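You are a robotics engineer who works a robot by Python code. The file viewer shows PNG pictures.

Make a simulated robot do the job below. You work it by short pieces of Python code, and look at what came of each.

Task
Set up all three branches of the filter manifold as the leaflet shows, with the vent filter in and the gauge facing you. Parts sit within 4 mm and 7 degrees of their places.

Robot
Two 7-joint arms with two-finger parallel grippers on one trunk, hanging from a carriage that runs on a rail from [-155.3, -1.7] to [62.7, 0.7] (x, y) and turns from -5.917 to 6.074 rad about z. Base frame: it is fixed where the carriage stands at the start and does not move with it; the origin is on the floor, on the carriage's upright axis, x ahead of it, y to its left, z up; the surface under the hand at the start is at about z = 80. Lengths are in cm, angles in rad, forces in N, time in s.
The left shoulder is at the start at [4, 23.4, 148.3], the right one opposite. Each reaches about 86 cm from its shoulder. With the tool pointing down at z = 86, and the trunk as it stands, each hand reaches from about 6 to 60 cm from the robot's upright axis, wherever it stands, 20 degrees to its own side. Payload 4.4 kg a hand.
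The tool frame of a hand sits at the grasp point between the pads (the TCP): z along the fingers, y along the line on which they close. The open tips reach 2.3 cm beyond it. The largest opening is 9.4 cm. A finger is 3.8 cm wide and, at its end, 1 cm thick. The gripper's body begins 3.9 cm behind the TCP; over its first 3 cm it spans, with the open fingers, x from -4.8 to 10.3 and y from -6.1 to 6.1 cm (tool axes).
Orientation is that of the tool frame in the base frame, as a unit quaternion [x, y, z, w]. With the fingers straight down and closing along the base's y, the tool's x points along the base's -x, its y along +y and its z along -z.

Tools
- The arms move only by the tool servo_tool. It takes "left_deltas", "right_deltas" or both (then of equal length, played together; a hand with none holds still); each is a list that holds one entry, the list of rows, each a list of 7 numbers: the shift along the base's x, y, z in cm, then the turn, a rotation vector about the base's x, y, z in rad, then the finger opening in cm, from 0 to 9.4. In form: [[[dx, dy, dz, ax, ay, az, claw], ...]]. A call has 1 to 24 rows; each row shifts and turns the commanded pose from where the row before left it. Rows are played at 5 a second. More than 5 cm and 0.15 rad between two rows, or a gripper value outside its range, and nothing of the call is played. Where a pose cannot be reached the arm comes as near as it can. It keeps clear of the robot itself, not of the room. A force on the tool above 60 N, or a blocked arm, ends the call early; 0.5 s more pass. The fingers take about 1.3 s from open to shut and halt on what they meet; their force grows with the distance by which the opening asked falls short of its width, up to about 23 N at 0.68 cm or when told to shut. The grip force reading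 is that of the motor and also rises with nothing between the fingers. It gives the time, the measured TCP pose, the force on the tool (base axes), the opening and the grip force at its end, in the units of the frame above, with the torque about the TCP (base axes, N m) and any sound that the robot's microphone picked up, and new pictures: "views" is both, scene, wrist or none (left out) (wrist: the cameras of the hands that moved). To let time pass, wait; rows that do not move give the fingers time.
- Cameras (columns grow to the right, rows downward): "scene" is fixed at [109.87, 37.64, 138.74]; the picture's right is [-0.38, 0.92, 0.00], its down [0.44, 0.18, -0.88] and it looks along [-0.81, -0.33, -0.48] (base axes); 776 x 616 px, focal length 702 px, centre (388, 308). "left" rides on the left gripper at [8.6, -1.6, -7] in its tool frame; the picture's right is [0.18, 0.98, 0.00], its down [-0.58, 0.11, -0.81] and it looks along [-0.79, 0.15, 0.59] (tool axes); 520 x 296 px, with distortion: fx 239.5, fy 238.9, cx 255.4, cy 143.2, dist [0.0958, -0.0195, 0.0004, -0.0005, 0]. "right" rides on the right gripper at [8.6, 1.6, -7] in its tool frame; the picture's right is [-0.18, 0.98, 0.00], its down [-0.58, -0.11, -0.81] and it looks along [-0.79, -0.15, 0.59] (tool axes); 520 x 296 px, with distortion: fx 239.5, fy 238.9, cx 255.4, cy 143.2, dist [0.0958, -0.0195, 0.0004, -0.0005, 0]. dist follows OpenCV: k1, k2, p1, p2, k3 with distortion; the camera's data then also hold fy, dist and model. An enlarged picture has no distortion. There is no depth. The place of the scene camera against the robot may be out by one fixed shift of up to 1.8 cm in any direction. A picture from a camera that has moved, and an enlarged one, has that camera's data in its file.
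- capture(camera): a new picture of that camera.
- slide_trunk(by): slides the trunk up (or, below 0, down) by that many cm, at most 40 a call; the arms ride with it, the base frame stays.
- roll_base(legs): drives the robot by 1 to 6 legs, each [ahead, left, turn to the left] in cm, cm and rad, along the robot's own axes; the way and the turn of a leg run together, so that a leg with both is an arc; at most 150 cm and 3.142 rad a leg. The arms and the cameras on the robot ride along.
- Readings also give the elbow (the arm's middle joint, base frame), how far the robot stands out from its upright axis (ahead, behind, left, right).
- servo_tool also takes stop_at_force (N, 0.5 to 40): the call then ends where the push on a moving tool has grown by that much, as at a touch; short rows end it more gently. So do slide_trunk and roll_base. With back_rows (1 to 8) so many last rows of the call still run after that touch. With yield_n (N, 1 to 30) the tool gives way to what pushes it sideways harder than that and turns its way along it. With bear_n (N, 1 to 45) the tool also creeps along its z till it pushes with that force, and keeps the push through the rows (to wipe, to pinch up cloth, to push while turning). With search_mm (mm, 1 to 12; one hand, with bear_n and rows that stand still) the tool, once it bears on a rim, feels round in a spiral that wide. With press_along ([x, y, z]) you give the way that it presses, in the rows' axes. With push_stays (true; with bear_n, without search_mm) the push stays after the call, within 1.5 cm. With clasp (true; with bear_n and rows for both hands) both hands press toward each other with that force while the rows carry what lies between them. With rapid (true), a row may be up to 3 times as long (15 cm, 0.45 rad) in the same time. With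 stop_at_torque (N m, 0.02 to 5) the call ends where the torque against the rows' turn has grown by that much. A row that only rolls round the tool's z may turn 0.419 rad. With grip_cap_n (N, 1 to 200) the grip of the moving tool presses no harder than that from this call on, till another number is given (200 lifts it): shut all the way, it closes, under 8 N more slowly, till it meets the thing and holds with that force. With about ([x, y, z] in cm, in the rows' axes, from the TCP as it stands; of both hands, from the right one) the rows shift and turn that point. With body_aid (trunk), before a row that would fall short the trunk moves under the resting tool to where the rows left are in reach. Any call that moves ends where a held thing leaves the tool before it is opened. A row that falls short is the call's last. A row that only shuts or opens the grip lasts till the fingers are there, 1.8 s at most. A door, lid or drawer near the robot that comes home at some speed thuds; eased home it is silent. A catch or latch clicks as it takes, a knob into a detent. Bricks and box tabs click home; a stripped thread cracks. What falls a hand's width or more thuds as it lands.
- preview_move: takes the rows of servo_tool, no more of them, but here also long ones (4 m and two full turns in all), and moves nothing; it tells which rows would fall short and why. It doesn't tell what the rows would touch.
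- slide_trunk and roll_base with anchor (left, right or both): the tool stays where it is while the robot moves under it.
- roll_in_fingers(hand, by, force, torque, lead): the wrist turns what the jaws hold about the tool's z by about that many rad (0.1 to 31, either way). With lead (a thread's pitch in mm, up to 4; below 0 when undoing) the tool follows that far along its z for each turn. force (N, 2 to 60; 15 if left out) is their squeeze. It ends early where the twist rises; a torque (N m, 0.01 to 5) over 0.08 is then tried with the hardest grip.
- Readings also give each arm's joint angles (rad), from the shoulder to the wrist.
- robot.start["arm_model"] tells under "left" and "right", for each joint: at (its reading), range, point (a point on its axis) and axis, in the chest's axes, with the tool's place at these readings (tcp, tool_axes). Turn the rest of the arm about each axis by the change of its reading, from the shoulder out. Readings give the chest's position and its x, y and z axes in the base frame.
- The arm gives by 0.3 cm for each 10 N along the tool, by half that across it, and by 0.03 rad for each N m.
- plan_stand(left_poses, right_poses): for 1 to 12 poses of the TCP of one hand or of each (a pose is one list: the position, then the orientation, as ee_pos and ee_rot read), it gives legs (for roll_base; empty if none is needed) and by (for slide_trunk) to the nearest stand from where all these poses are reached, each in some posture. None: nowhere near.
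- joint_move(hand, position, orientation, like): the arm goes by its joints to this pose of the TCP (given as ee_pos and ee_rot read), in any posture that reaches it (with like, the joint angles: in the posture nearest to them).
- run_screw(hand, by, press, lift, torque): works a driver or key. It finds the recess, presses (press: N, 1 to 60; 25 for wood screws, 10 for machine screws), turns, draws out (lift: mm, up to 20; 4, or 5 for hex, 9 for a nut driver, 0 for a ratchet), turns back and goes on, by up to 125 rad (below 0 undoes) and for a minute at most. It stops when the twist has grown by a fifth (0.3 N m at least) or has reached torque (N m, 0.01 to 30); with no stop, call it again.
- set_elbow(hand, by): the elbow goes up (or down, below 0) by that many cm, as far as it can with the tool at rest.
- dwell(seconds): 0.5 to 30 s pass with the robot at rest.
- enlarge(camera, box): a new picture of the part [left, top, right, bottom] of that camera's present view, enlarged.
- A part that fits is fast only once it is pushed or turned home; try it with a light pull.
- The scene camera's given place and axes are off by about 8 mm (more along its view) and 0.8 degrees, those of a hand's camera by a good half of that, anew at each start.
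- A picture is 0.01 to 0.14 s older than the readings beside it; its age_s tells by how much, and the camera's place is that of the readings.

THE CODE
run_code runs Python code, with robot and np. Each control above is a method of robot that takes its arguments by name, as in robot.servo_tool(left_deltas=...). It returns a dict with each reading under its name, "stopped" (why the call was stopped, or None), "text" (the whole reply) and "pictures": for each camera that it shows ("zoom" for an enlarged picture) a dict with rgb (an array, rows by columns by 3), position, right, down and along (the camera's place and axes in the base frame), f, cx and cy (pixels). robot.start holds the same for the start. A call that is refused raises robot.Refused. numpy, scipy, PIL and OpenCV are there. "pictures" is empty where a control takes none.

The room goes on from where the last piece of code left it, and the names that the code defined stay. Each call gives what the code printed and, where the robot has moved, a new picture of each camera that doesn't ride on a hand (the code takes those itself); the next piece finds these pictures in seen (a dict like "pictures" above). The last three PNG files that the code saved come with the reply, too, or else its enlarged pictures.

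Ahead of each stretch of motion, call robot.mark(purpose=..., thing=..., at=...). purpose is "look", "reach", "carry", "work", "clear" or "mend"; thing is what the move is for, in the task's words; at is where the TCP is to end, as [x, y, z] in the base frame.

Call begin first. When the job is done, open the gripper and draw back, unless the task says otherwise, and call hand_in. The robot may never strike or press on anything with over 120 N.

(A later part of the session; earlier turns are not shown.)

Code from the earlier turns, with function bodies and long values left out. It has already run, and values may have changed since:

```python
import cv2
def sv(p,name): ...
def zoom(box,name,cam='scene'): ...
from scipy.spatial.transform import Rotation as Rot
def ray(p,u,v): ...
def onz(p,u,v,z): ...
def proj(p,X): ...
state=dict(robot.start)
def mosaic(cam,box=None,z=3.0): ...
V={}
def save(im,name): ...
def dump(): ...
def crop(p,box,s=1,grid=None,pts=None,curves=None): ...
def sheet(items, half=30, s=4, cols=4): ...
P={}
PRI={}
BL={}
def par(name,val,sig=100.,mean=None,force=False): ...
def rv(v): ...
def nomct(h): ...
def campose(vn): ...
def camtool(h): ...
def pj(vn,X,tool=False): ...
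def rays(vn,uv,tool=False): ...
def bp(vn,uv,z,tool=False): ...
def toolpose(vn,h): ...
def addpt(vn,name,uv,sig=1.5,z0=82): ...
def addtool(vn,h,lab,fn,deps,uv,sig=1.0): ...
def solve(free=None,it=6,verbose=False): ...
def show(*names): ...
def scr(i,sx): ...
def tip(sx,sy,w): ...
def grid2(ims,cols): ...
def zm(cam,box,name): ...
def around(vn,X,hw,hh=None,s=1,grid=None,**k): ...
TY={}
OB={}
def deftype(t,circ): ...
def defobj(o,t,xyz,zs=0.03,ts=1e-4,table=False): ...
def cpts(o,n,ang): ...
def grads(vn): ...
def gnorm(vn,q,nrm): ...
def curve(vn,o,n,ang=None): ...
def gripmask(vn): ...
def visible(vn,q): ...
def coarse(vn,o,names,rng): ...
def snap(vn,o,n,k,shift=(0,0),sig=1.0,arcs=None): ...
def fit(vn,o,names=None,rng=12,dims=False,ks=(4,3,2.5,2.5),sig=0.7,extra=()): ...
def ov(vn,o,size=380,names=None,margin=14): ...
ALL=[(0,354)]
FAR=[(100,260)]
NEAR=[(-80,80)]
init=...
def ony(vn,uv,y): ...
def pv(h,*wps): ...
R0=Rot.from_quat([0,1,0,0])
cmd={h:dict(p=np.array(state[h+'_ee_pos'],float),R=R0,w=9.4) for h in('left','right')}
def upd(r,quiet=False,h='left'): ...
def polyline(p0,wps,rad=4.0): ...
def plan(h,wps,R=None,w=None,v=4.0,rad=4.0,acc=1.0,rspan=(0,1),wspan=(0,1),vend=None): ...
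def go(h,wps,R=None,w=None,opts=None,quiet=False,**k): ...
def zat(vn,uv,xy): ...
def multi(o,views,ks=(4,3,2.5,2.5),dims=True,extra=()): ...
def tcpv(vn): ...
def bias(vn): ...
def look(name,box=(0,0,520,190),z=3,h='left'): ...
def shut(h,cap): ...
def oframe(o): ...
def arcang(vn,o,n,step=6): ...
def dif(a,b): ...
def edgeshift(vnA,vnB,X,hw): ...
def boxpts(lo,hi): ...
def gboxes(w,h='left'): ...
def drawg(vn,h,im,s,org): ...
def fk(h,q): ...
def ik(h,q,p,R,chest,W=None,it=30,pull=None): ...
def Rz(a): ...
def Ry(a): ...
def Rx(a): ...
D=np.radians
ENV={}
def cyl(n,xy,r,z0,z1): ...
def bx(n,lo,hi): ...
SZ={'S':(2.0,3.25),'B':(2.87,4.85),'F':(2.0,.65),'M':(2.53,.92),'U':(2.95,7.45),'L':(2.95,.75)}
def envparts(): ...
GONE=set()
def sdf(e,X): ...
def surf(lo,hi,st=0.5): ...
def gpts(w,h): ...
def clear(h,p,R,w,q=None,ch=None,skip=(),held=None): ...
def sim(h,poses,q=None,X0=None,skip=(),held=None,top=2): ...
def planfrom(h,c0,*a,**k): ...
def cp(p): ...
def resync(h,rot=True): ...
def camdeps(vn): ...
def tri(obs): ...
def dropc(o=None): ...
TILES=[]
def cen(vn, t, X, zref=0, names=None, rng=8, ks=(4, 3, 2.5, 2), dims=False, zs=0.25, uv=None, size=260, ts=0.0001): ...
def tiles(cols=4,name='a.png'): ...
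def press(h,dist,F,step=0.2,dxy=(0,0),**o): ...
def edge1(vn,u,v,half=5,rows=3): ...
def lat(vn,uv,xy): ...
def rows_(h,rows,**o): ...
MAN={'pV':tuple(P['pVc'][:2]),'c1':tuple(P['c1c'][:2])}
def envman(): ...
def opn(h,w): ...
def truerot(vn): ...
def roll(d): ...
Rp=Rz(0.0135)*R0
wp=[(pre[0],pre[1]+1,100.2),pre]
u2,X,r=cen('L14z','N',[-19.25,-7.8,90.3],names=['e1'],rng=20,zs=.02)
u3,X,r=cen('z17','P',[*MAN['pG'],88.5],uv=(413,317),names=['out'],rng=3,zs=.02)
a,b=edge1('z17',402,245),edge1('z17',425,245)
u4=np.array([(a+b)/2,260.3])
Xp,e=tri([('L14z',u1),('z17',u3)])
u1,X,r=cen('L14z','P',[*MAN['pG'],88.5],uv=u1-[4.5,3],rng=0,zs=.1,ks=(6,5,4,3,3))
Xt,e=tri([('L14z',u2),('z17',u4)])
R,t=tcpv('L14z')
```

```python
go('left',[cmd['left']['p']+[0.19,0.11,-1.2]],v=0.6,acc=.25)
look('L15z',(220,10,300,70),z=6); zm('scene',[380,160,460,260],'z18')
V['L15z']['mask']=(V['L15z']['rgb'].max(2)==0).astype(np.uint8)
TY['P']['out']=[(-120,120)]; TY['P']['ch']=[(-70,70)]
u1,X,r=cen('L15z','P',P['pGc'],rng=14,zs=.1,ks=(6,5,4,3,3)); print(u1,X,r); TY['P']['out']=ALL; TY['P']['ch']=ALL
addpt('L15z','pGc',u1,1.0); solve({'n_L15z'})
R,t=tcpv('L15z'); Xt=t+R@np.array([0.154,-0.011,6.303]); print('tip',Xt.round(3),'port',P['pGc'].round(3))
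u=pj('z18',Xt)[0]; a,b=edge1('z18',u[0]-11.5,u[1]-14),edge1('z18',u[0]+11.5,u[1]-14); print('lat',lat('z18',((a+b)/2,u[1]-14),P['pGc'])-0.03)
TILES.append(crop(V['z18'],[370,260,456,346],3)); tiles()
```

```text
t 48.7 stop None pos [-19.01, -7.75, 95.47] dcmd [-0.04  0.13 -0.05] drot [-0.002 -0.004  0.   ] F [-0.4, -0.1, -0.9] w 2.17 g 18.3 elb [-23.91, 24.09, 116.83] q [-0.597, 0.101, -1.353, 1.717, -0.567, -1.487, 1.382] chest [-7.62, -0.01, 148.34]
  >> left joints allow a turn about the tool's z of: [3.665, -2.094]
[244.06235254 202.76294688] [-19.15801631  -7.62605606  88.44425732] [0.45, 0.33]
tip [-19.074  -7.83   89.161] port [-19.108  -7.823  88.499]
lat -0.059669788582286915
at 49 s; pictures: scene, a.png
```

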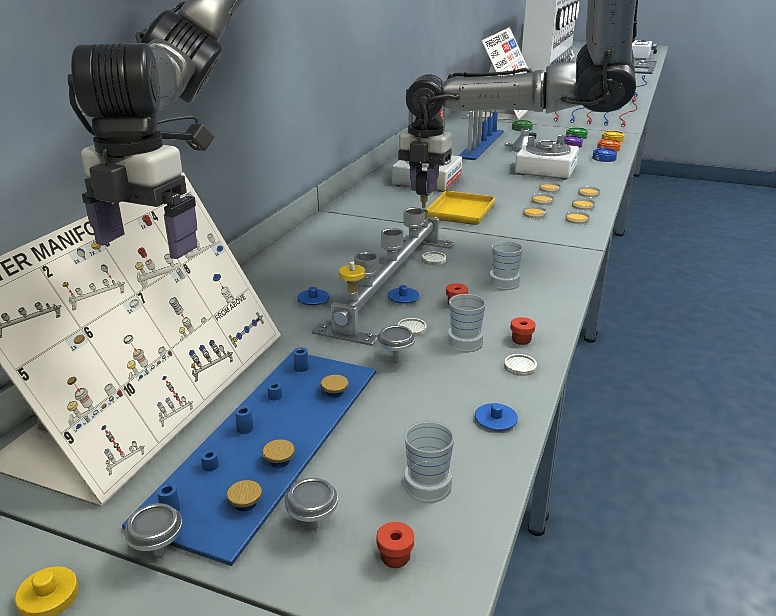

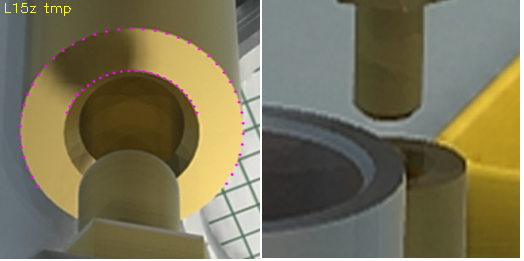

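```python
robot.mark(purpose='work',thing='gauge',at=[-19.1,-7.8,93.4])
rows_('left',[[-0.035,0.025,-0.2]]+[[0,0,-0.2]]*12,stop_at_force=9)
look('L16z',(220,10,300,70),z=6); zm('scene',[380,160,460,260],'z19')
save(grid2([V['L16z']['rgb'],crop(V['z19'],[300,150,520,400],2)],2),'a.png')
```

```text
t 51.9 stop stopped in row 13 (left hand): the force on the tool changed by as much as was asked; the commanded pose now lies on the row's line, as far along as the tool got pos [-19.23, -7.86, 93.37] dcmd [-0.22 -0.    0.45] drot [ 0.002 -0.002  0.004] F [0.2, 0.5, -0.3] w 2.17 g 18.2 elb [-23.7, 23.77, 116.46] q [-0.583, 0.091, -1.335, 1.651, -0.555, -1.436, 1.395] chest [-7.63, -0.01, 148.33]
  >> left joints allow a turn about the tool's z of: [3.665, -2.094]
  >> heard: snap
  >> stopped in row 13 (left hand): the force on the tool changed by as much as was asked; the commanded pose now lies on the row's line, as far along as the tool got
went down 2.1 T [-0.1, -0.07, 0.0]
at 52 s; pictures: scene, a.png
```

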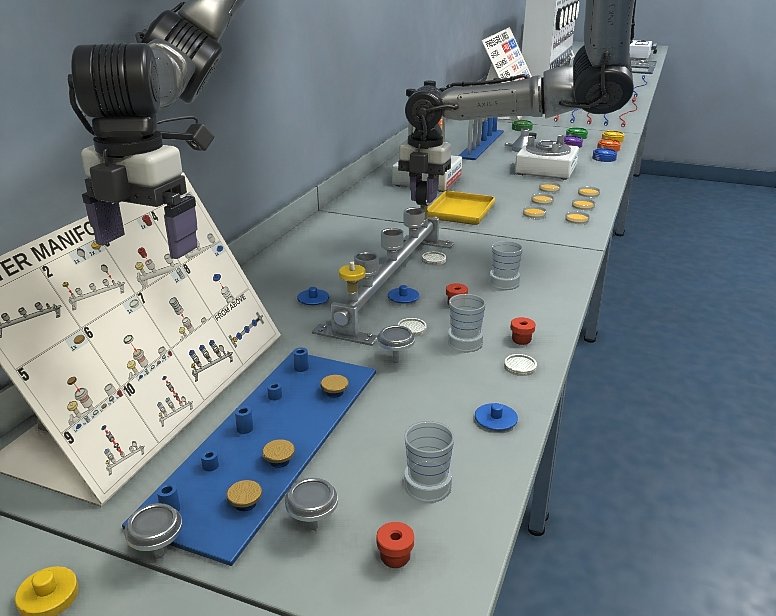

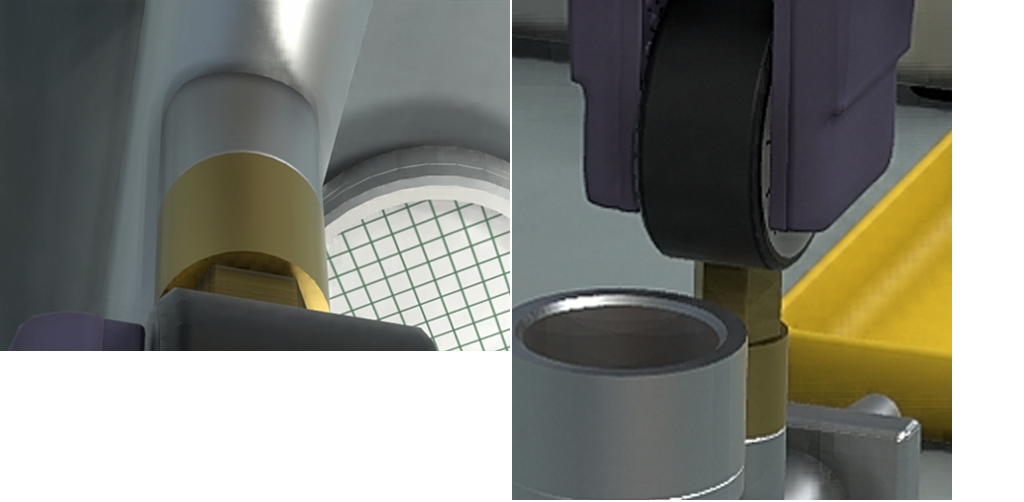

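```python
def setman():
    a,b=P['pVc'],P['pGc']
    for n,f in(('pV',0),('c1',1/6),('c2',.5),('c3',5/6),('pG',1)): MAN[n]=tuple((a+(b-a)*f)[:2].round(3).tolist())
    envman(); ENV['pipe']=('s',np.r_[(a+(a-b)*0.15)[:2],84.2],np.r_[(b+(b-a)*0.25)[:2],84.2],1.2)
    cyl('Vs',MAN['pV'],2.2,89.4,90.7); cyl('Vn',MAN['pV'],.45,90,92)
    x,y=MAN['pG']; bx('Gs',(x-2.5,y-1.1,89.8),(x+2.5,y+1.1,94.9))
setman(); print(MAN)
save(V['L13'],'a.png'); save(V['L3'],'b.png')
for o,(u,v,z) in init.items():
    if o in GONE: continue
    X=bp('S0',(u,v),z+(0.15 if o[0]=='F' else 0)); defobj(o,o[0],[X[0],X[1],82.1 if o[0]=='F' else 80],zs=0.02); fit('S0',o,rng=8); dropc()
print({o:P['o_'+o][:2].round(2).tolist() for o in init if o not in GONE}); envparts()
```

```text
{'pV': (16.842, -7.453), 'c1': (10.851, -7.515), 'c2': (-1.133, -7.638), 'c3': (-13.116, -7.761), 'pG': (-19.108, -7.823)}
{'S1': [60.88, 17.76], 'S2': [10.6, 20.09], 'S3': [2.4, 6.32], 'B1': [70.07, -6.01], 'B2': [60.19, 7.51], 'B3': [24.14, 3.22], 'F1': [60.81, -0.94], 'F2': [52.77, -1.08], 'F3': [36.86, -1.18], 'M1': [18.98, 21.7], 'M2': [14.3, 2.1], 'M3': [-14.07, -3.78], 'U1': [49.07, 17.29], 'U2': [14.77, 11.69], 'U3': [-9.56, 12.22], 'L1': [33.22, 21.65], 'L2': [3.73, -3.41], 'L3': [10.6, -18.4]}
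at 52 s; pictures: a.png, b.png
```

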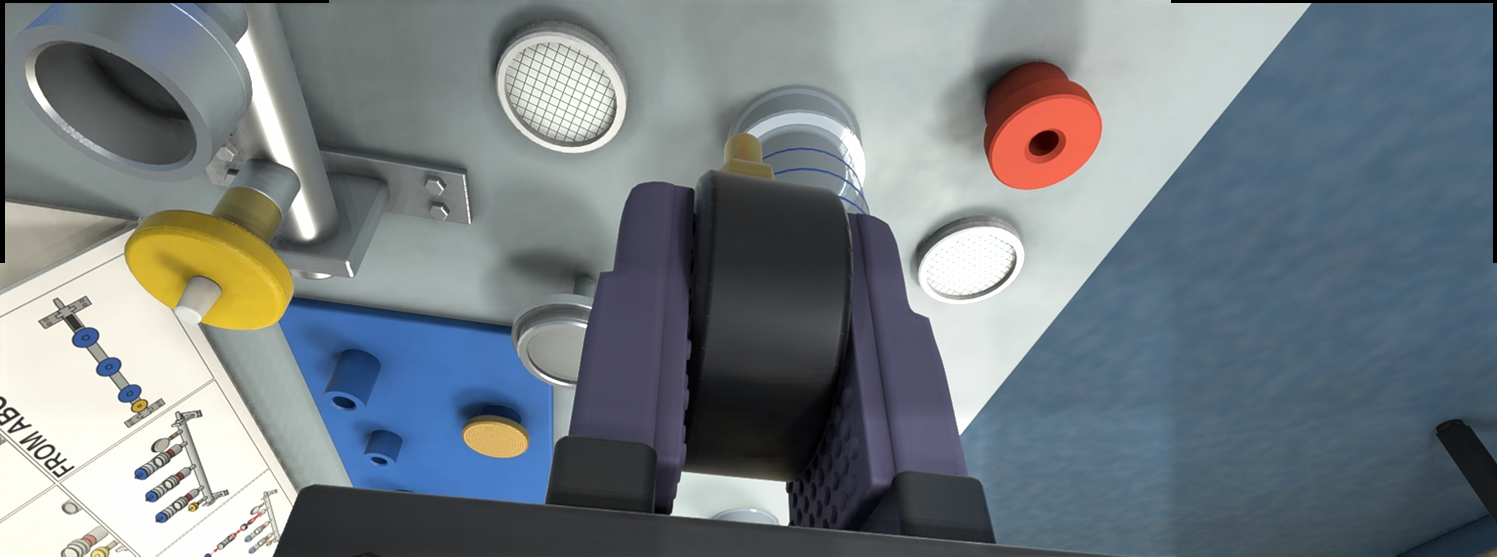

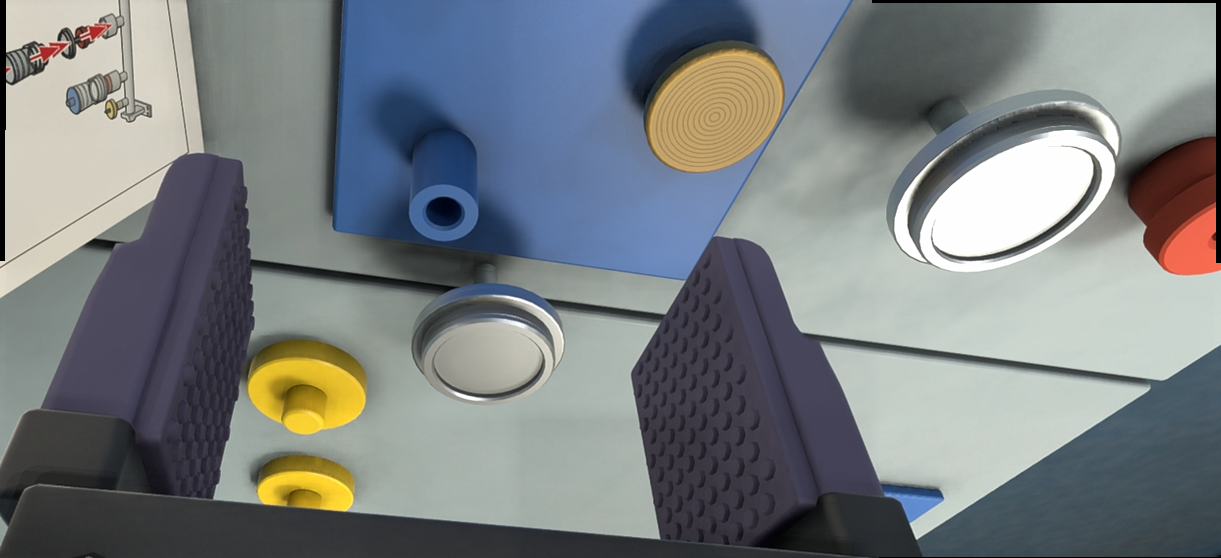

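```python
for n,uv in{'k2':(380,460),'F3c':(496,437)}.items(): addpt('L13',n,uv,1.5)
addpt('L3','yk',(301.5,420),1.5); addpt('L3','F1c',(714.5,116.5),1.0,82.7); addpt('S0','F1c',(976,1964.5),1.0)
deftype('C',{'out':(0,2.10,[(60,300)]),'in':(0,1.77,ALL),'hole':(-.14,1.66,[(120,240)])})
for vn,t,n,X,zr,uv in[('L13','C','c1c',P['c1c'],0,(112,105)),('L13','S','S2c',(10.6,20.1,83.24),3.24,(1043,146)),('S0','S','S2c',(10.6,20.1,83.24),3.24,None),
   ('L13','M','M2c',(14.3,2.1,80.9),.9,(562,92)),('S0','M','M2c',(14.3,2.1,80.9),.9,None),('L14','M','M3c',(-14.07,-3.78,80.9),.9,(831,124)),('S0','M','M3c',(-14.07,-3.78,80.9),.9,None),
   ('L14','U','U3c',(-9.56,12.2,87.4),7.4,(1196,411)),('S0','U','U3c',(-9.56,12.2,87.4),7.4,None),('L14','L','L3c',(10.6,-18.4,80.7),.7,(464,451)),('S0','L','L3c',(10.6,-18.4,80.7),.7,None)]:
    u,X,r=cen(vn,t,X,zr,uv=uv,rng=4,zs=.15,size=280); addpt(vn,n,u,1.0,X[2]); print(vn,n,X.round(2),r)
addpt('L14','pGc',(745.3,104.3),1.0)
print(solve(it=8,verbose=1.3)); show('S2c','M2c','M3c','U3c','L3c','F1c','c1c','pVc','pGc','cam_scene','cam_left'); tiles()
```

```text
L13 c1c [10.88 -7.51 90.42] [0.43, 0.35, 0.28]
L13 S2c [10.66 20.25 83.3 ] [0.29, 0.47, 0.42, 0.38]
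S0 S2c [10.73 20.12 83.31] [0.28, 0.3, 0.4, 0.67]
L13 M2c [13.72  2.11 80.93] [0.73, 0.86, 0.72]
S0 M2c [14.29  2.1  80.9 ] [1.01, 0.76, 0.59]
L14 M3c [-14.52  -3.72  80.97] [0.67, 0.62, 0.81]
S0 M3c [-14.07  -3.78  80.91] [0.59, 0.89, 0.74]
L14 U3c [-9.39 12.35 87.34] [0.81, 0.52, 1.09, 0.41]
S0 U3c [-9.72 12.18 87.32] [0.74, 0.63, 0.76, 0.36]
L14 L3c [ 10.9  -18.48  80.4 ] [0.32, 1.09, 0.4, 0.36]
S0 L3c [ 10.52 -18.45  80.65] [0.28, 0.5, 0.2, 0.3]
25.327167741852623
S2c [10.754 20.175 83.353] +- [0.073 0.05  0.066]
M2c [13.952  2.019 80.716] +- [0.062 0.046 0.066]
M3c [-14.371  -3.712  80.827] +- [0.071 0.056 0.073]
U3c [-9.457 12.282 87.449] +- [0.086 0.066 0.065]
L3c [ 10.568 -18.374  80.718] +- [0.105 0.07  0.079]
F1c [60.784 -0.935 82.677] +- [0.063 0.054 0.075]
c1c [10.835 -7.483 90.526] +- [0.048 0.046 0.05 ]
pVc [16.832 -7.417 88.521] +- [0.039 0.038 0.047]
pGc [-19.135  -7.76   88.523] +- [0.054 0.044 0.051]
cam_scene [-0.6708  0.3382 -1.1486  0.0077  0.0023  0.002 ] +- [0.0874 0.0839 0.0814 0.0008 0.0009 0.0008]
cam_left [-0.1695 -0.0052 -0.5184 -0.0097  0.0021 -0.0022] +- [0.0134 0.0341 0.0358 0.0021 0.0013 0.0009]
at 52 s; pictures: a.png
```

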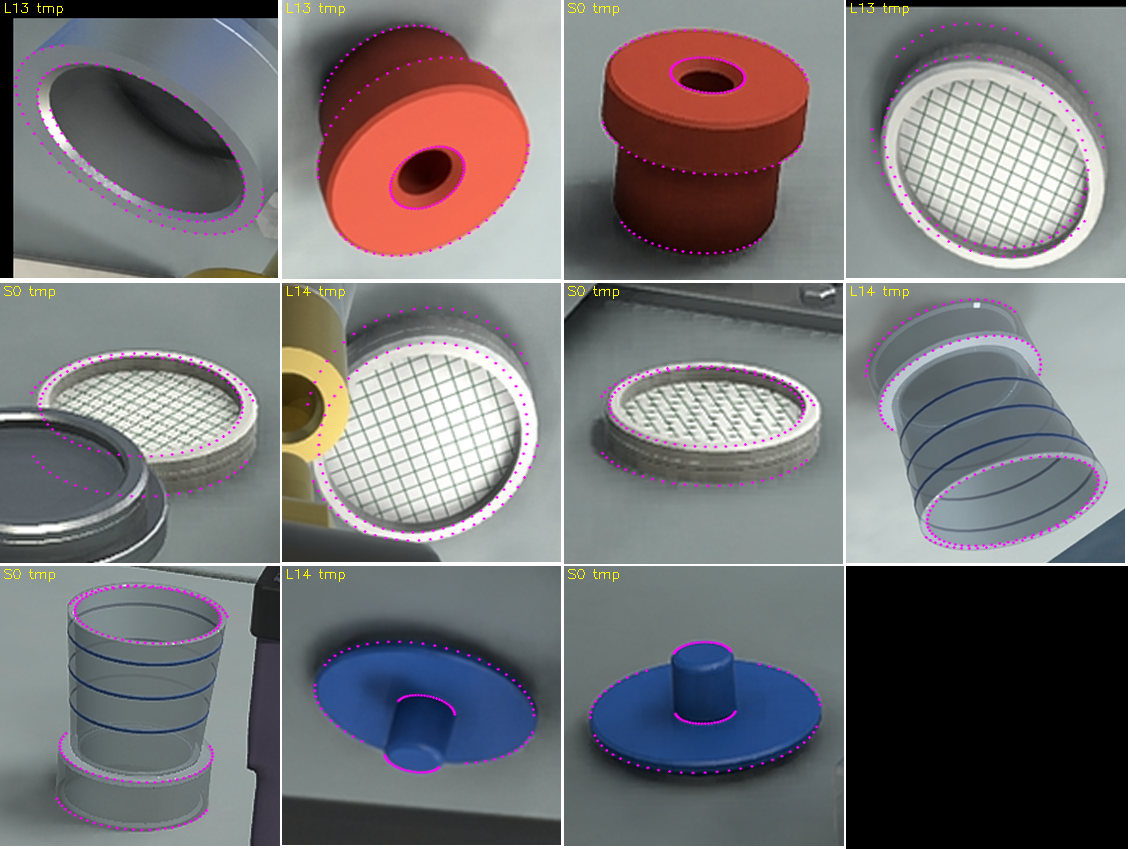

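```python
for k in [k for k in BL if k[0]=='pt' and k[2] in('M2c','M3c','L3c')]: del BL[k]
solve(it=5)
POL={}
def gnorm(vn,q,nrm,pol=0):
    gx,gy=grads(vn); mx,my=q[...,0].astype(np.float32),q[...,1].astype(np.float32)
    g=cv2.remap(gx,mx,my,cv2.INTER_LINEAR)*nrm[...,0:1]+cv2.remap(gy,mx,my,cv2.INTER_LINEAR)*nrm[...,1:2]
    m=np.linalg.norm(g,axis=-1)
    return m*(g.sum(-1)*pol>0) if pol else m
def curve(vn,o,n,ang=None):
    if ang is None: ang=arcang(vn,o,n)
    X=cpts(o,n,ang); q=pj(vn,X); t=pj(vn,cpts(o,n,ang+1e-3))-q; t/=np.linalg.norm(t,axis=1)[:,None]; nr=np.stack([t[:,1],-t[:,0]],1)
    c=pj(vn,cpts(o,n,np.array([0,np.pi])).mean(0))[0]; nr*=np.sign(((q-c)*nr).sum(1))[:,None]
    return ang,q,nr
def coarse(vn,o,names,rng):
    d=np.stack(np.meshgrid(np.arange(-rng,rng+1),np.arange(-rng,rng+1)),-1).reshape(-1,2); tot=np.zeros(len(d))
    for n in names:
        _,q,nr=curve(vn,o,n); ok=visible(vn,q); q,nr=q[ok],nr[ok]
        if len(q)<3: continue
        tot+=np.sqrt(gnorm(vn,q[None]+d[:,None],np.broadcast_to(nr,(len(d),)+nr.shape),POL.get((OB[o],n),0))).sum(1)
    return d[tot.argmax()].astype(float) if tot.max()>0 else np.zeros(2)
def snap(vn,o,n,k,shift=(0,0),sig=1.0,arcs=None):
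    ang,q,nr=curve(vn,o,n); q=q+shift; ok=visible(vn,q); key=('c',vn,o,n); BL.pop(key,None)
    if ok.sum()<4: return
    ang,q,nr=ang[ok],q[ok],nr[ok]; s=np.arange(-k,k+.01,0.25)
    g=gnorm(vn,q[:,None]+nr[:,None]*s[None,:,None],np.broadcast_to(nr[:,None],(len(q),len(s),2)),POL.get((OB[o],n),0))
    pk=np.zeros_like(g); pk[:,1:-1]=g[:,1:-1]*((g[:,1:-1]>=g[:,:-2])&(g[:,1:-1]>=g[:,2:]))
    i=(pk*np.exp(-0.5*(s/k)**2)).argmax(1); good=pk[np.arange(len(i)),i]>1.0
    if good.sum()<4: return
    e=(q+nr*s[i][:,None])[good]; ang,nr=ang[good],nr[good]; sg=sig*max(1,np.sqrt(len(e)/6))
    def f():
        r=((pj(vn,cpts(o,n,ang))-e)*nr).sum(1); return r/np.sqrt(1+np.abs(r)/1.0*0.5)/sg
    BL[key]=(camdeps(vn)+['o_'+o,'c_%s_%s'%(OB[o],n)],f)
deftype('M',{'top':(.88,2.5,[(90,270)]),'in':(.9,2.2,[(120,240)]),'tn':(.85,2.5,[(-70,70)]),'mem':(.45,2.2,[(135,225)])})
POL.update({('M','top'):-1,('M','in'):1,('M','tn'):-1,('M','mem'):-1})
X,e=tri([('L13',(562,92)),('S0',(1648,1299))]); print(X,e); defobj('M2','M',[X[0],X[1],80],zs=.01)
X,e=tri([('L14',(831,124)),('S0',(1735,1026))]); print(X,e); defobj('M3','M',[X[0],X[1],80],zs=.01)
defobj('M1','M',[19.1,21.8,80],zs=.01)
for vn,o in(('L13','M2'),('L14','M3'),('z3','M1')): fit(vn,o,rng=8)
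for k in(4,3,2.5,2):
    for vn,o in(('L13','M2'),('L14','M3'),('z3','M1'),('S0','M3'),('L13','M1')):
        for n in TY['M']: snap(vn,o,n,k,sig=.7)
    solve({'o_M1','o_M2','o_M3'}|{'c_M_'+n for n in TY['M']})
show('o_M1','o_M2','o_M3',*['c_M_'+n for n in TY['M']]); dropc()
TILES+= [ov('L13','M2',380),ov('L14','M3',380),ov('z3','M1',380)]
deftype('B',{'out':(4.8,2.45,[(125,235)]),'in':(4.8,2.12,ALL),'flb':(3.6,2.85,NEAR),'flt':(4.1,2.85,[(60,115),(245,300)]),'tip':(0.1,.5,[(-60,60)]),'fl':(4.4,2.02,[(140,220)])})
print(tri([('L3',(1014,198)),('S0',(1246,1975))]),tri([('L3',(488,358)),('S0',(608,2085))]))
defobj('B2','B',[60.2,7.6,80],zs=.01); defobj('B1','B',[70.2,-5.85,80],zs=.01)
TILES+=[ov('L3','B2',380),ov('z8','B2',380),ov('L3','B1',380)]
tiles(3)
```

```text
[14.00706113  2.19835177 80.82218165] [array([-0.2,  0.1]), array([0.3, 0. ])]
[-14.48510486  -3.64529599  80.76549386] [array([-1.,  0.]), array([ 0.8, -0. ])]
o_M1 [18.898 21.796 80.005  0.    -0.   ] +- [0.01  0.008 0.008 0.    0.   ]
o_M2 [14.167  2.188 80.     0.    -0.   ] +- [0.015 0.011 0.01  0.    0.   ]
o_M3 [-14.327  -3.655  79.995  -0.      0.   ] +- [0.011 0.01  0.008 0.    0.   ]
c_M_top [0.924 2.429] +- [0.018 0.014]
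c_M_in [0.955 2.133] +- [0.022 0.022]
c_M_tn [0.863 2.485] +- [0.019 0.015]
c_M_mem [0.568 2.14 ] +- [0.024 0.025]
(array([60.33057136,  7.69409833, 84.93312564]), [array([-1.5,  0.4]), array([ 1.2, -0.7])]) (array([70.26946639, -5.76972808, 84.9395904 ]), [array([-1.4,  0.8]), array([2.5, 0.3])])
at 52 s; pictures: a.png
```

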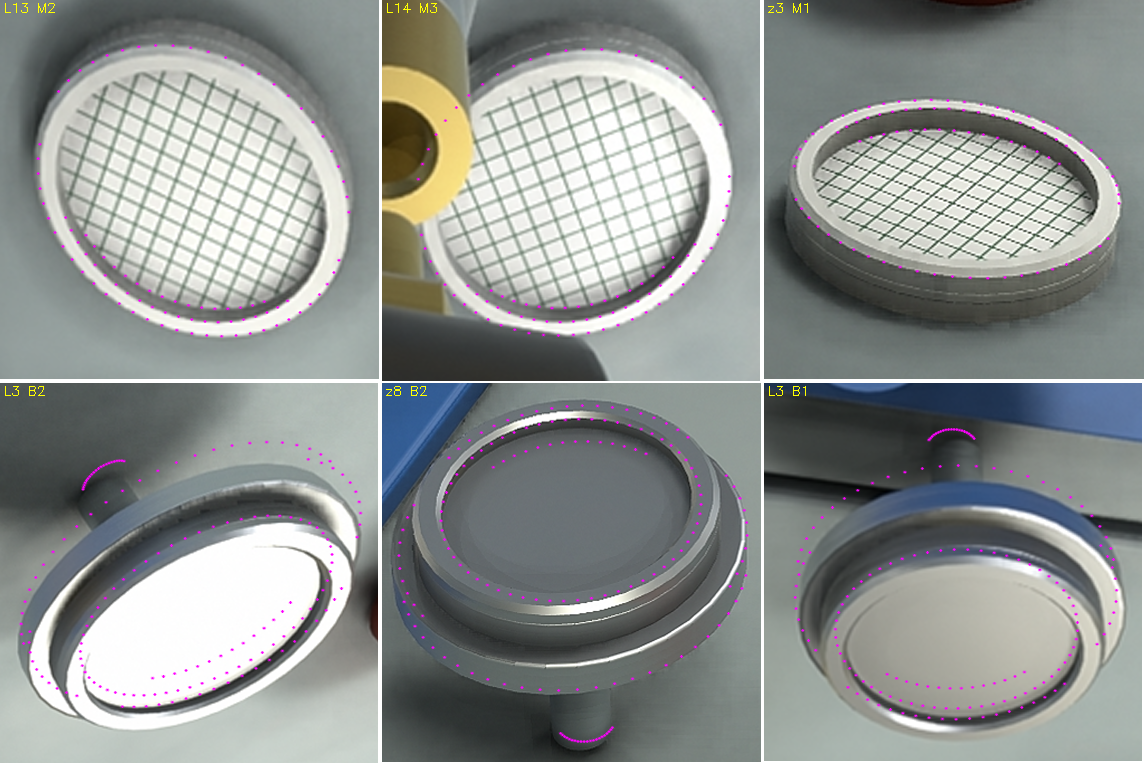

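```python
deftype('B',{'out':(4.97,2.42,[(120,240)]),'in':(4.98,2.12,[(90,270)]),'flb':(3.82,2.85,NEAR),'tip':(0.12,.48,[(-60,60)]),'fl':(4.65,2.02,[(140,220)])})
POL.update({('B','fl'):-1})
defobj('B2','B',[60.38,7.7,80],zs=.01); defobj('B1','B',[70.3,-5.77,80],zs=.01)
PRI['c_B_tip'][1][:]=.05
for k in(4,3,3,2.5,2):
    for vn,o in(('L3','B2'),('z8','B2'),('L3','B1'),('zb1','B1'),('R0','B1')):
        for n in TY['B']: snap(vn,o,n,k,sig=.7)
    solve({'o_B1','o_B2','n_L3','n_R0'}|{'c_B_'+n for n in TY['B']})
show('o_B1','o_B2',*['c_B_'+n for n in TY['B']]); dropc()
TILES+=[ov('L3','B2',380),ov('z8','B2',380),ov('L3','B1',380)]
deftype('F',{'top':(.55,1.93,FAR),'bot':(0.05,1.98,NEAR)})
defobj('F3','F',P['F3c']-[0,0,.6],zs=.001); defobj('F1','F',P['F1c']-[0,0,.6],zs=.001)
for k in(4,3,3,2.5,2):
    for vn,o in(('L1','F3'),('z6','F3'),('L3','F1'),('S0','F1')):
        for n in TY['F']: snap(vn,o,n,k,sig=.7)
    solve({'c_F_'+n for n in TY['F']})
show(*['c_F_'+n for n in TY['F']]); dropc()
TILES+=[ov('L1','F3',380),ov('z6','F3',380),ov('zb1','B1',380)]
tiles(3)
```

```text
o_B1 [70.322 -5.759 80.011 -0.    -0.   ] +- [0.012 0.013 0.009 0.    0.   ]
o_B2 [60.468  7.673 79.99  -0.     0.   ] +- [0.016 0.01  0.009 0.    0.   ]
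c_B_out [5.268 2.08 ] +- [0.029 0.024]
c_B_in [5.15  2.035] +- [0.019 0.008]
c_B_flb [3.838 2.887] +- [0.021 0.01 ]
c_B_tip [0.139 0.448] +- [0.026 0.017]
c_B_fl [4.734 1.95 ] +- [0.08  0.083]
c_F_top [0.554 1.942] +- [0.017 0.014]
c_F_bot [0.054 1.978] +- [0.016 0.011]
at 52 s; pictures: a.png
```

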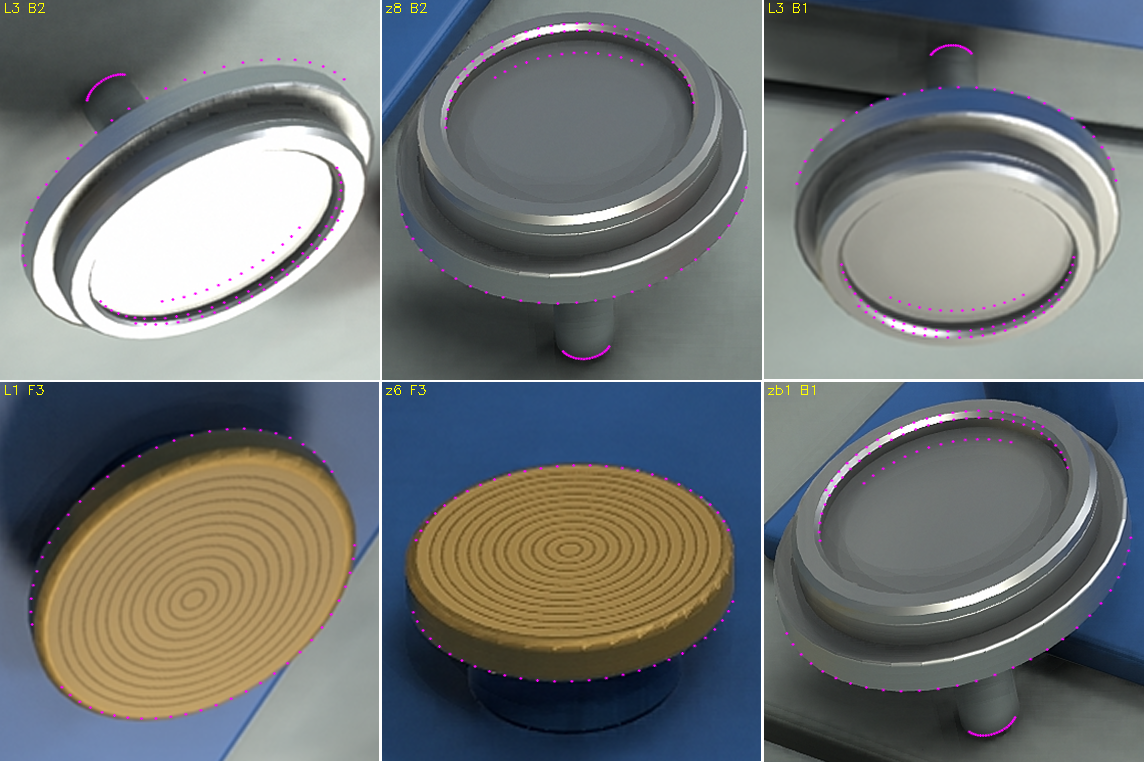

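```python
B2=P['o_B2']
print([round(lat('z8',uv,B2),2) for uv in[(224,305),(543,275),(243,280),(519,245),(263,265),(497,240),(269,270),(494,245),(367,450),(421,450)]])
dd=campose('z8')[1][:2]-B2[:2]; dd/=np.linalg.norm(dd)
for lab,uv,r in[('out far',(397,159),-2.4),('cham top far',(388,169),-2.13),('cham bot',(388,177),-2.03),('floor',(388,185),-2.03),('near in',(372,333),2.13),('near top',(370,344),2.4),('cham',(370,352),2.5),('line',(370,361),2.5),('ring base',(370,381),2.5),('fl top',(368,398),2.9),('fl bot',(368,423),2.9)]:
    print(lab,zat('z8',uv,B2[:2]+r*dd)[2],end='; ')
print()
setman()
for o,n in(('S2','S2c'),('U3','U3c')): P['o_'+o][:2]=P[n][:2]
SZ['B']=(2.92,5.1); envparts()
def stack(i,top):
    xy=MAN['c%d'%i]; cyl('stk%d'%i,xy,2.0,90.5,min(top,91.8))
    if top>92: cyl('stk%db'%i,xy,2.95,91.8,top)
def graspsearch(o,zc,w,skip,low,tilts,yaws,offs):
    c=np.r_[P['o_'+o][:2],zc]; res=[]
    for psi in yaws:
        best=None
        for th in tilts:
            R=Rz(D(psi))*Ry(D(th))*R0
            for ox in offs:
                # contact at tool x=ox; the lowest finger corner is at height low
                ex,ez=R.apply([1,0,0]),R.apply([0,0,1]); lowc=2.3*ez[2]-1.88*abs(ex[2]); pz=low-lowc
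                oz=(zc-pz-ox*ex[2])/ez[2]
                if oz>2.1: continue
                p=c-R.apply([ox,0,oz]); cl=clear('left',p,R,w,skip=skip+('table',))
                # wrist ball
                wz=(p+R.apply([0,0,-16.2]))[None]; cw=min((round(float(sdf(e,wz)[0]-6.3),2),n,'wrist') for n,e in ENV.items())
                G,lab=gpts(w,'left'); m=np.isin(lab,['cam','box','bar']); ct=(round(float((G[m]@R.as_matrix().T+p)[:,2].min()-80),2),'table','body')
                k=min(cl[0],cw,ct)
                if best is None or k[0]-0.004*abs(th)>best[0]: best=(k[0]-0.004*abs(th),psi,th,ox,round(oz,2),k)
        res.append(best)
    return res
for b in graspsearch('M3',80.55,6.0,('M3',),80.15,range(-45,46,5),range(-135,136,15),[-1.4,-1.2,-.9,0,.9,1.2,1.4]): print(b[1:])
```

```text
[np.float64(-2.89), np.float64(2.92), np.float64(-2.51), np.float64(2.51), np.float64(-2.13), np.float64(2.12), np.float64(-2.03), np.float64(2.06), np.float64(-0.5), np.float64(0.5)]
out far 85.2; cham top far 85.22; cham bot 85.11; floor 84.92; near in 85.25; near top 85.25; cham 85.16; line 84.95; ring base 84.48; fl top 84.47; fl bot 83.88; 
(-135, -25, 1.4, np.float64(2.08), (-1.06, 'pipe', 'fin1'))
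(-120, 0, -1.2, np.float64(1.9), (-0.73, 'c3', 'box'))
(-105, -25, 1.4, np.float64(2.08), (-1.22, 'c3', 'box'))
(-90, -25, 1.4, np.float64(2.08), (-0.93, 'c3', 'box'))
(-75, -25, 1.4, np.float64(2.08), (-0.76, 'c3', 'box'))
(-60, -25, 1.4, np.float64(2.08), (-1.06, 'pipe', 'fin-1'))
(-45, 25, -1.4, np.float64(2.08), (-1.09, 'pipe', 'fin-1'))
(-30, 0, -1.2, np.float64(1.9), (-1.04, 'pipe', 'fin-1'))
(-15, 0, 0.9, np.float64(1.9), (-1.15, 'c3', 'bar'))
(0, 0, 1.2, np.float64(1.9), (-1.17, 'c3', 'white'))
(15, 0, 0, np.float64(1.9), (-1.35, 'c3', 'white'))
(30, 0, 0, np.float64(1.9), (-1.22, 'c3', 'white'))
(45, 25, -1.4, np.float64(2.08), (-1.08, 'Gs', 'cam'))
(60, 0, 1.2, np.float64(1.9), (-0.77, 'Gs', 'brk'))
(75, 0, 1.4, np.float64(1.9), (0.03, 'Gs', 'wrist'))
(90, 25, -1.4, np.float64(2.08), (0.65, 'pipe', 'fin-1'))
(105, 5, 0, np.float64(2.06), (-0.1, 'Gs', 'white'))
(120, 0, 1.4, np.float64(1.9), (-0.6, 'Gs', 'white'))
(135, 0, 1.4, np.float64(1.9), (-0.72, 'Gs', 'white'))
at 52 s; pictures: none, as the robot has not moved
```

```python
fmt=lambda b:(b[1],b[2],b[3],float(b[4]),b[5])
print('M3',[fmt(b) for b in graspsearch('M3',80.55,5.8,('M3',),80.15,range(5,40,3),[80,85,90,95],[-1.5,-1.2,-.9,-.6,-.3,0])])
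stack(1,100.3)
print('L2 with stack 1'); print([fmt(b) for b in graspsearch('L2',81.7,2.8,('L2','L2k'),80.9,range(-35,36,5),range(-120,121,30),[-1.2,-.6,0,.6,1.2])])
stack(2,100.3)
print('L2 with stacks 1,2'); print([fmt(b) for b in graspsearch('L2',81.7,2.8,('L2','L2k'),80.9,range(-35,36,5),range(-120,121,15),[-1.2,-.6,0,.6,1.2])])
for k in('stk2','stk2b'): ENV.pop(k)
for X0 in(-15,-25,-32):
    c=dict(p=np.array([X0+25,0,106.]),R=R0,w=3); q,_=ik('left',[-0.29,0.3,-0.92,2.1,0,-1.7,1.0],c['p'],R0.as_matrix(),np.array([X0,0,148.3]),it=60)
    ps=planfrom('left',c,[(10.6,-19,108),(10.6,-18.4,83.3)]); print('L3',X0,sim('left',ps,q,X0,skip=('L3','L3k','table'),top=3))
for k in('stk1','stk1b'): ENV.pop(k)
```

```text
M3 [(80, 38, -1.5, 2.09, (0.34, 'pipe', 'tip-1')), (85, 38, -1.5, 2.09, (0.57, 'pipe', 'tip-1')), (90, 38, -1.5, 2.09, (0.84, 'pipe', 'tip-1')), (95, 38, -1.5, 2.09, (0.63, 'pipe', 'tip1'))]
L2 with stack 1
[(-120, -15, 0, 1.98, (0.18, 'stk1b', 'wrist')), (-90, -10, -1.2, 2.03, (1.53, 'c2', 'box')), (-60, -35, 1.2, 1.8, (-0.2, 'c2', 'bar')), (-30, 0, -1.2, 1.5, (-0.97, 'c2', 'white')), (0, -5, 0.6, 1.61, (-0.22, 'stk1b', 'wrist')), (30, -10, 0.6, 1.71, (-0.47, 'c2', 'cam')), (60, 15, 0, 1.98, (0.18, 'stk1b', 'wrist')), (90, 10, 0.6, 1.92, (0.9, 'stk1b', 'cam')), (120, 0, 0, 1.5, (-1.25, 'c1', 'cam'))]
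L2 with stacks 1,2
[(-120, -15, 0, 1.98, (0.18, 'stk1b', 'wrist')), (-105, -10, -1.2, 2.03, (0.86, 'stk1b', 'white')), (-90, -25, 0.6, 2.01, (1.11, 'pipe', 'tip1')), (-75, -25, 0.6, 2.01, (0.41, 'c2', 'bar')), (-60, -35, 1.2, 1.8, (-0.2, 'c2', 'bar')), (-45, -35, 1.2, 1.8, (-0.64, 'c2', 'bar')), (-30, -35, 1.2, 1.8, (-0.98, 'c2', 'bar')), (-15, -35, 1.2, 1.8, (-1.6, 'c2', 'white')), (0, 0, 1.2, 1.5, (-2.07, 'stk1b', 'wrist')), (15, 0, 1.2, 1.5, (-2.0, 'stk2b', 'brk')), (30, 0, 1.2, 1.5, (-2.0, 'stk2b', 'brk')), (45, 0, 1.2, 1.5, (-2.0, 'stk2b', 'brk')), (60, 25, -0.6, 2.01, (-0.72, 'stk2b', 'cam')), (75, 25, -0.6, 2.01, (0.41, 'stk2b', 'brk')), (90, 15, 0, 1.98, (0.86, 'stk1b', 'cam')), (105, 10, 1.2, 2.03, (-0.44, 'stk1b', 'cam')), (120, 35, -1.2, 1.8, (-1.33, 'stk1b', 'cam'))]
L3 -15 (array([ 0.27033837, -0.35883544, -1.2101562 ,  0.71266328,  0.14379276,
       -1.14397714,  1.17107985]), {'err': np.float64(0.011), 'lim': (np.float64(0.02), 6), 'jump': np.float64(0.15), 'near': [(-0.2, 'stk1b', 'fore'), (3.87, 'c1', 'white'), (3.97, 'stk1', 'white')]})
L3 -25 (array([ 1.91045554,  0.38262157,  1.1906655 ,  0.05491   ,  2.80501393,
       -1.08498988, -2.98197   ]), {'err': np.float64(1.579), 'lim': (np.float64(0.02), 4), 'jump': np.float64(3.57), 'near': [(-3.13, 'stk1b', 'fore'), (2.94, 'stk1', 'wrist'), (3.49, 'Vn', 'wrist')]})
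L3 -32 (array([ 0.63900416, -0.38143   , -1.25669058,  0.05491   ,  0.55643965,
       -0.89029544,  0.88615015]), {'err': np.float64(0.19), 'lim': (np.float64(0.02), 4), 'jump': np.float64(0.38), 'near': [(-6.26, 'stk1b', 'wrist'), (-0.19, 'stk1', 'wrist'), (1.09, 'c1', 'wrist')]})
at 52 s; pictures: none, as the robot has not moved
```

```python
stack(1,100.3)
for X0 in(-20,-27,-35):
    c=dict(p=np.array([X0+59.9,-16.5,109.6]),R=R0,w=9.4); q=np.array(state['right_joint angles'])
    ps=planfrom('right',c,[(10.6,-19.5,100),(10.6,-18.4,83.3)],w=3); q,i=sim('right',ps,q,X0,skip=('L3','L3k','table'),top=3); print(X0,'pick',q.round(2),i,fk('right',q)[2][3].round(1))
    ps=planfrom('right',cp(ps[-1]),[(10.6,-18.4,107),(10.85,-7.5,107),(10.85,-7.5,103)],w=1.6); q,i=sim('right',ps,q,X0,skip=('L3','L3k','table','stk1b'),top=2); print('   place',q.round(2),i,fk('right',q)[2][3].round(1))
for k in('stk1','stk1b'): ENV.pop(k)
stack(1,93.9)
for X0 in(-12,-20,-27):
  for th in(25,32):
    Rm=Rz(D(90))*Ry(D(th))*R0; off=np.array([-1.4,0,2.08]); pm=np.r_[P['o_M3'][:2],80.55]-Rm.apply(off)
    c=dict(p=np.array([X0-15,-7.5,101.]),R=R0,w=5); q=np.array([-0.6,0.1,-1.4,1.8,-.6,-1.6,1.4]); q,_=ik('left',q,c['p'],R0.as_matrix(),np.array([X0,0,148.3]))
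    ps=planfrom('left',c,[pm+[0,8,20],pm-Rm.apply([0,0,7]),pm],R=Rm,w=5.8,rspan=(0,.6)); q,i=sim('left',ps,q,X0,skip=('M3','table'),top=4); print(X0,th,'M3',q.round(2),i)
    Rq=Rz(D(0))*Ry(D(th))*R0
    for psi in(90,45,0):
        Rq=Rz(D(psi))*Ry(D(th))*R0; pp=np.array([10.85,-7.5,94.2])-Rq.apply(off)
        ps2=planfrom('left',cp(ps[-1]),[pm-Rm.apply([0,0,7]),pm+[3,8,20],pp+[0,0,7],pp],R=Rq,rspan=(.3,.9)); q2,i=sim('left',ps2[5:],q,X0,skip=('M3','table','stk1b'),top=2); print('     ',psi,q2.round(2),i)
for k in('stk1','stk1b'): ENV.pop(k)
```

```text
-20 pick [ 0.05  0.43 -0.81  1.49  0.35 -1.22  0.72] {'err': np.float64(0.0), 'lim': (np.float64(0.23), 6), 'jump': np.float64(0.12), 'near': [(-9.56, 'wall', 'elbow'), (1.47, 'stk1b', 'wrist'), (3.87, 'c1', 'white')]} [  7.8 -37.1 -34.8]
   place [ 0.17  0.33 -0.87  2.02  0.36 -1.85  0.98] {'err': np.float64(0.0), 'lim': (np.float64(0.05), 6), 'jump': np.float64(0.12), 'near': [(-9.63, 'wall', 'elbow'), (3.87, 'c1', 'white')]} [ 12.  -33.5 -35.3]
-27 pick [ 0.19  0.36 -0.79  1.31  0.42 -1.21  0.63] {'err': np.float64(0.0), 'lim': (np.float64(0.26), 6), 'jump': np.float64(0.12), 'near': [(-7.38, 'wall', 'elbow'), (1.31, 'stk1b', 'wrist'), (3.87, 'c1', 'white')]} [ 12.9 -34.7 -34.7]
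   place [ 0.3   0.29 -0.83  1.85  0.43 -1.82  0.9 ] {'err': np.float64(0.0), 'lim': (np.float64(0.09), 6), 'jump': np.float64(0.12), 'near': [(-7.62, 'wall', 'elbow'), (3.87, 'c1', 'white')]} [ 16.8 -32.  -34.3]
-35 pick [ 0.38  0.26 -0.77  1.01  0.48 -1.16  0.5 ] {'err': np.float64(0.0), 'lim': (np.float64(0.28), 6), 'jump': np.float64(0.13), 'near': [(-4.38, 'wall', 'elbow'), (1.12, 'stk1b', 'wrist'), (3.87, 'c1', 'white')]} [ 19.6 -30.8 -33.4]
   place [ 0.45  0.23 -0.8   1.6   0.48 -1.75  0.8 ] {'err': np.float64(0.0), 'lim': (np.float64(0.16), 6), 'jump': np.float64(0.13), 'near': [(-4.97, 'wall', 'elbow'), (3.87, 'c1', 'white')]} [ 22.1 -29.8 -32.3]
-12 25 M3 [-0.65  0.09 -0.76  1.53 -0.04 -0.7   2.23] {'err': np.float64(0.0), 'lim': (np.float64(0.23), 4), 'jump': np.float64(0.1), 'near': [(0.65, 'pipe', 'fin-1'), (0.84, 'c3', 'bar'), (1.07, 'pG', 'fin1'), (1.52, 'c3n', 'fin-1')]}
      90 [-0.28 -0.09 -0.65  1.82  0.12 -1.4   2.15] {'err': np.float64(0.0), 'lim': (np.float64(0.19), 4), 'jump': np.float64(0.62), 'near': [(2.2, 'stk1', 'tip1'), (2.41, 'Vn', 'tip-1')]}
      45 [-0.02  0.   -0.83  1.7   0.43 -1.65  1.66] {'err': np.float64(0.0), 'lim': (np.float64(0.19), 6), 'jump': np.float64(0.62), 'near': [(2.19, 'stk1', 'tip1'), (3.37, 'c1', 'tip1')]}
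      0 [ 0.23  0.02 -1.09  1.55  0.61 -1.83  1.16] {'err': np.float64(0.0), 'lim': (np.float64(0.02), 6), 'jump': np.float64(0.46), 'near': [(2.19, 'stk1', 'tip1'), (3.37, 'c1', 'tip1')]}
-12 32 M3 [-0.63  0.15 -0.78  1.52  0.16 -0.61  2.12] {'err': np.float64(0.0), 'lim': (np.float64(0.22), 4), 'jump': np.float64(0.11), 'near': [(0.87, 'pipe', 'tip-1'), (1.4, 'pG', 'fin1'), (1.49, 'c3', 'cam'), (1.7, 'c3n', 'tip-1')]}
      90 [-0.26 -0.02 -0.66  1.83  0.28 -1.31  2.15] {'err': np.float64(0.0), 'lim': (np.float64(0.19), 4), 'jump': np.float64(0.62), 'near': [(2.16, 'stk1', 'tip1'), (2.38, 'Vn', 'tip-1')]}
      45 [ 0.03  0.05 -0.85  1.67  0.62 -1.6   1.68] {'err': np.float64(0.0), 'lim': (np.float64(0.2), 4), 'jump': np.float64(0.62), 'near': [(2.15, 'stk1', 'tip1'), (3.34, 'c1', 'tip1')]}
      0 [ 0.28  0.02 -1.11  1.48  0.77 -1.83  1.18] {'err': np.float64(0.0), 'lim': (np.float64(0.04), 6), 'jump': np.float64(0.47), 'near': [(2.15, 'stk1', 'tip1'), (3.34, 'c1', 'tip1')]}
-20 25 M3 [-0.56  0.02 -0.64  1.54  0.08 -0.84  2.06] {'err': np.float64(0.0), 'lim': (np.float64(0.2), 4), 'jump': np.float64(0.09), 'near': [(0.65, 'pipe', 'fin-1'), (0.84, 'c3', 'bar'), (1.07, 'pG', 'fin1'), (1.52, 'c3n', 'fin-1')]}
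      90 [-0.11 -0.17 -0.53  1.67  0.17 -1.44  2.07] {'err': np.float64(0.0), 'lim': (np.float64(0.21), 2), 'jump': np.float64(0.61), 'near': [(2.2, 'stk1', 'tip1'), (2.41, 'Vn', 'tip-1')]}
      45 [ 0.12 -0.07 -0.72  1.52  0.47 -1.67  1.56] {'err': np.float64(0.0), 'lim': (np.float64(0.16), 6), 'jump': np.float64(0.61), 'near': [(2.19, 'stk1', 'tip1'), (3.37, 'c1', 'tip1')]}
      0 [ 0.36 -0.04 -1.01  1.35  0.65 -1.82  1.04] {'err': np.float64(0.0), 'lim': (np.float64(0.02), 6), 'jump': np.float64(0.46), 'near': [(2.19, 'stk1', 'tip1'), (3.37, 'c1', 'tip1')]}
-20 32 M3 [-0.55  0.07 -0.65  1.54  0.28 -0.76  1.95] {'err': np.float64(0.0), 'lim': (np.float64(0.19), 4), 'jump': np.float64(0.1), 'near': [(0.86, 'pipe', 'tip-1'), (1.4, 'pG', 'fin1'), (1.49, 'c3', 'cam'), (1.71, 'Gs', 'brk')]}
      90 [-0.11 -0.11 -0.54  1.68  0.34 -1.37  2.06] {'err': np.float64(0.0), 'lim': (np.float64(0.22), 4), 'jump': np.float64(0.61), 'near': [(2.16, 'stk1', 'tip1'), (2.38, 'Vn', 'tip-1')]}
      45 [ 0.17 -0.03 -0.74  1.48  0.65 -1.64  1.56] {'err': np.float64(0.0), 'lim': (np.float64(0.21), 6), 'jump': np.float64(0.61), 'near': [(2.15, 'stk1', 'tip1'), (3.34, 'c1', 'tip1')]}
      0 [ 0.41 -0.05 -1.02  1.26  0.79 -1.84  1.03] {'err': np.float64(0.0), 'lim': (np.float64(0.02), 6), 'jump': np.float64(0.46), 'near': [(2.15, 'stk1', 'tip1'), (3.34, 'c1', 'tip1')]}
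-27 25 M3 [-0.46 -0.06 -0.54  1.51  0.14 -0.94  1.95] {'err': np.float64(0.0), 'lim': (np.float64(0.21), 4), 'jump': np.float64(0.1), 'near': [(0.65, 'pipe', 'fin-1'), (0.84, 'c3', 'bar'), (1.07, 'pG', 'fin1'), (1.52, 'c3n', 'fin-1')]}
      90 [ 0.05 -0.24 -0.43  1.49  0.2  -1.45  2.  ] {'err': np.float64(0.0), 'lim': (np.float64(0.16), 2), 'jump': np.float64(0.6), 'near': [(2.2, 'stk1', 'tip1'), (2.41, 'Vn', 'tip-1')]}
      45 [ 0.27 -0.14 -0.63  1.31  0.48 -1.66  1.45] {'err': np.float64(0.0), 'lim': (np.float64(0.15), 6), 'jump': np.float64(0.59), 'near': [(2.19, 'stk1', 'tip1'), (3.37, 'c1', 'tip1')]}
      0 [ 0.47 -0.12 -0.91  1.11  0.63 -1.79  0.89] {'err': np.float64(0.0), 'lim': (np.float64(0.02), 6), 'jump': np.float64(0.45), 'near': [(2.19, 'stk1', 'tip1'), (3.37, 'c1', 'tip1')]}
-27 32 M3 [-0.46 -0.01 -0.53  1.51  0.34 -0.88  1.84] {'err': np.float64(0.0), 'lim': (np.float64(0.21), 4), 'jump': np.float64(0.1), 'near': [(0.86, 'pipe', 'tip-1'), (1.4, 'pG', 'fin1'), (1.49, 'c3', 'cam'), (1.7, 'c3n', 'tip-1')]}
      90 [ 0.05 -0.18 -0.44  1.5   0.37 -1.39  1.98] {'err': np.float64(0.0), 'lim': (np.float64(0.22), 2), 'jump': np.float64(0.6), 'near': [(2.16, 'stk1', 'tip1'), (2.38, 'Vn', 'tip-1')]}
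      45 [ 0.31 -0.1  -0.64  1.26  0.66 -1.64  1.45] {'err': np.float64(0.0), 'lim': (np.float64(0.2), 6), 'jump': np.float64(0.59), 'near': [(2.15, 'stk1', 'tip1'), (3.34, 'c1', 'tip1')]}
      0 [ 0.54 -0.14 -0.94  0.99  0.78 -1.8   0.87] {'err': np.float64(0.0), 'lim': (np.float64(0.02), 6), 'jump': np.float64(0.45), 'near': [(2.15, 'stk1', 'tip1'), (3.34, 'c1', 'tip1')]}
at 52 s; pictures: none, as the robot has not moved
```

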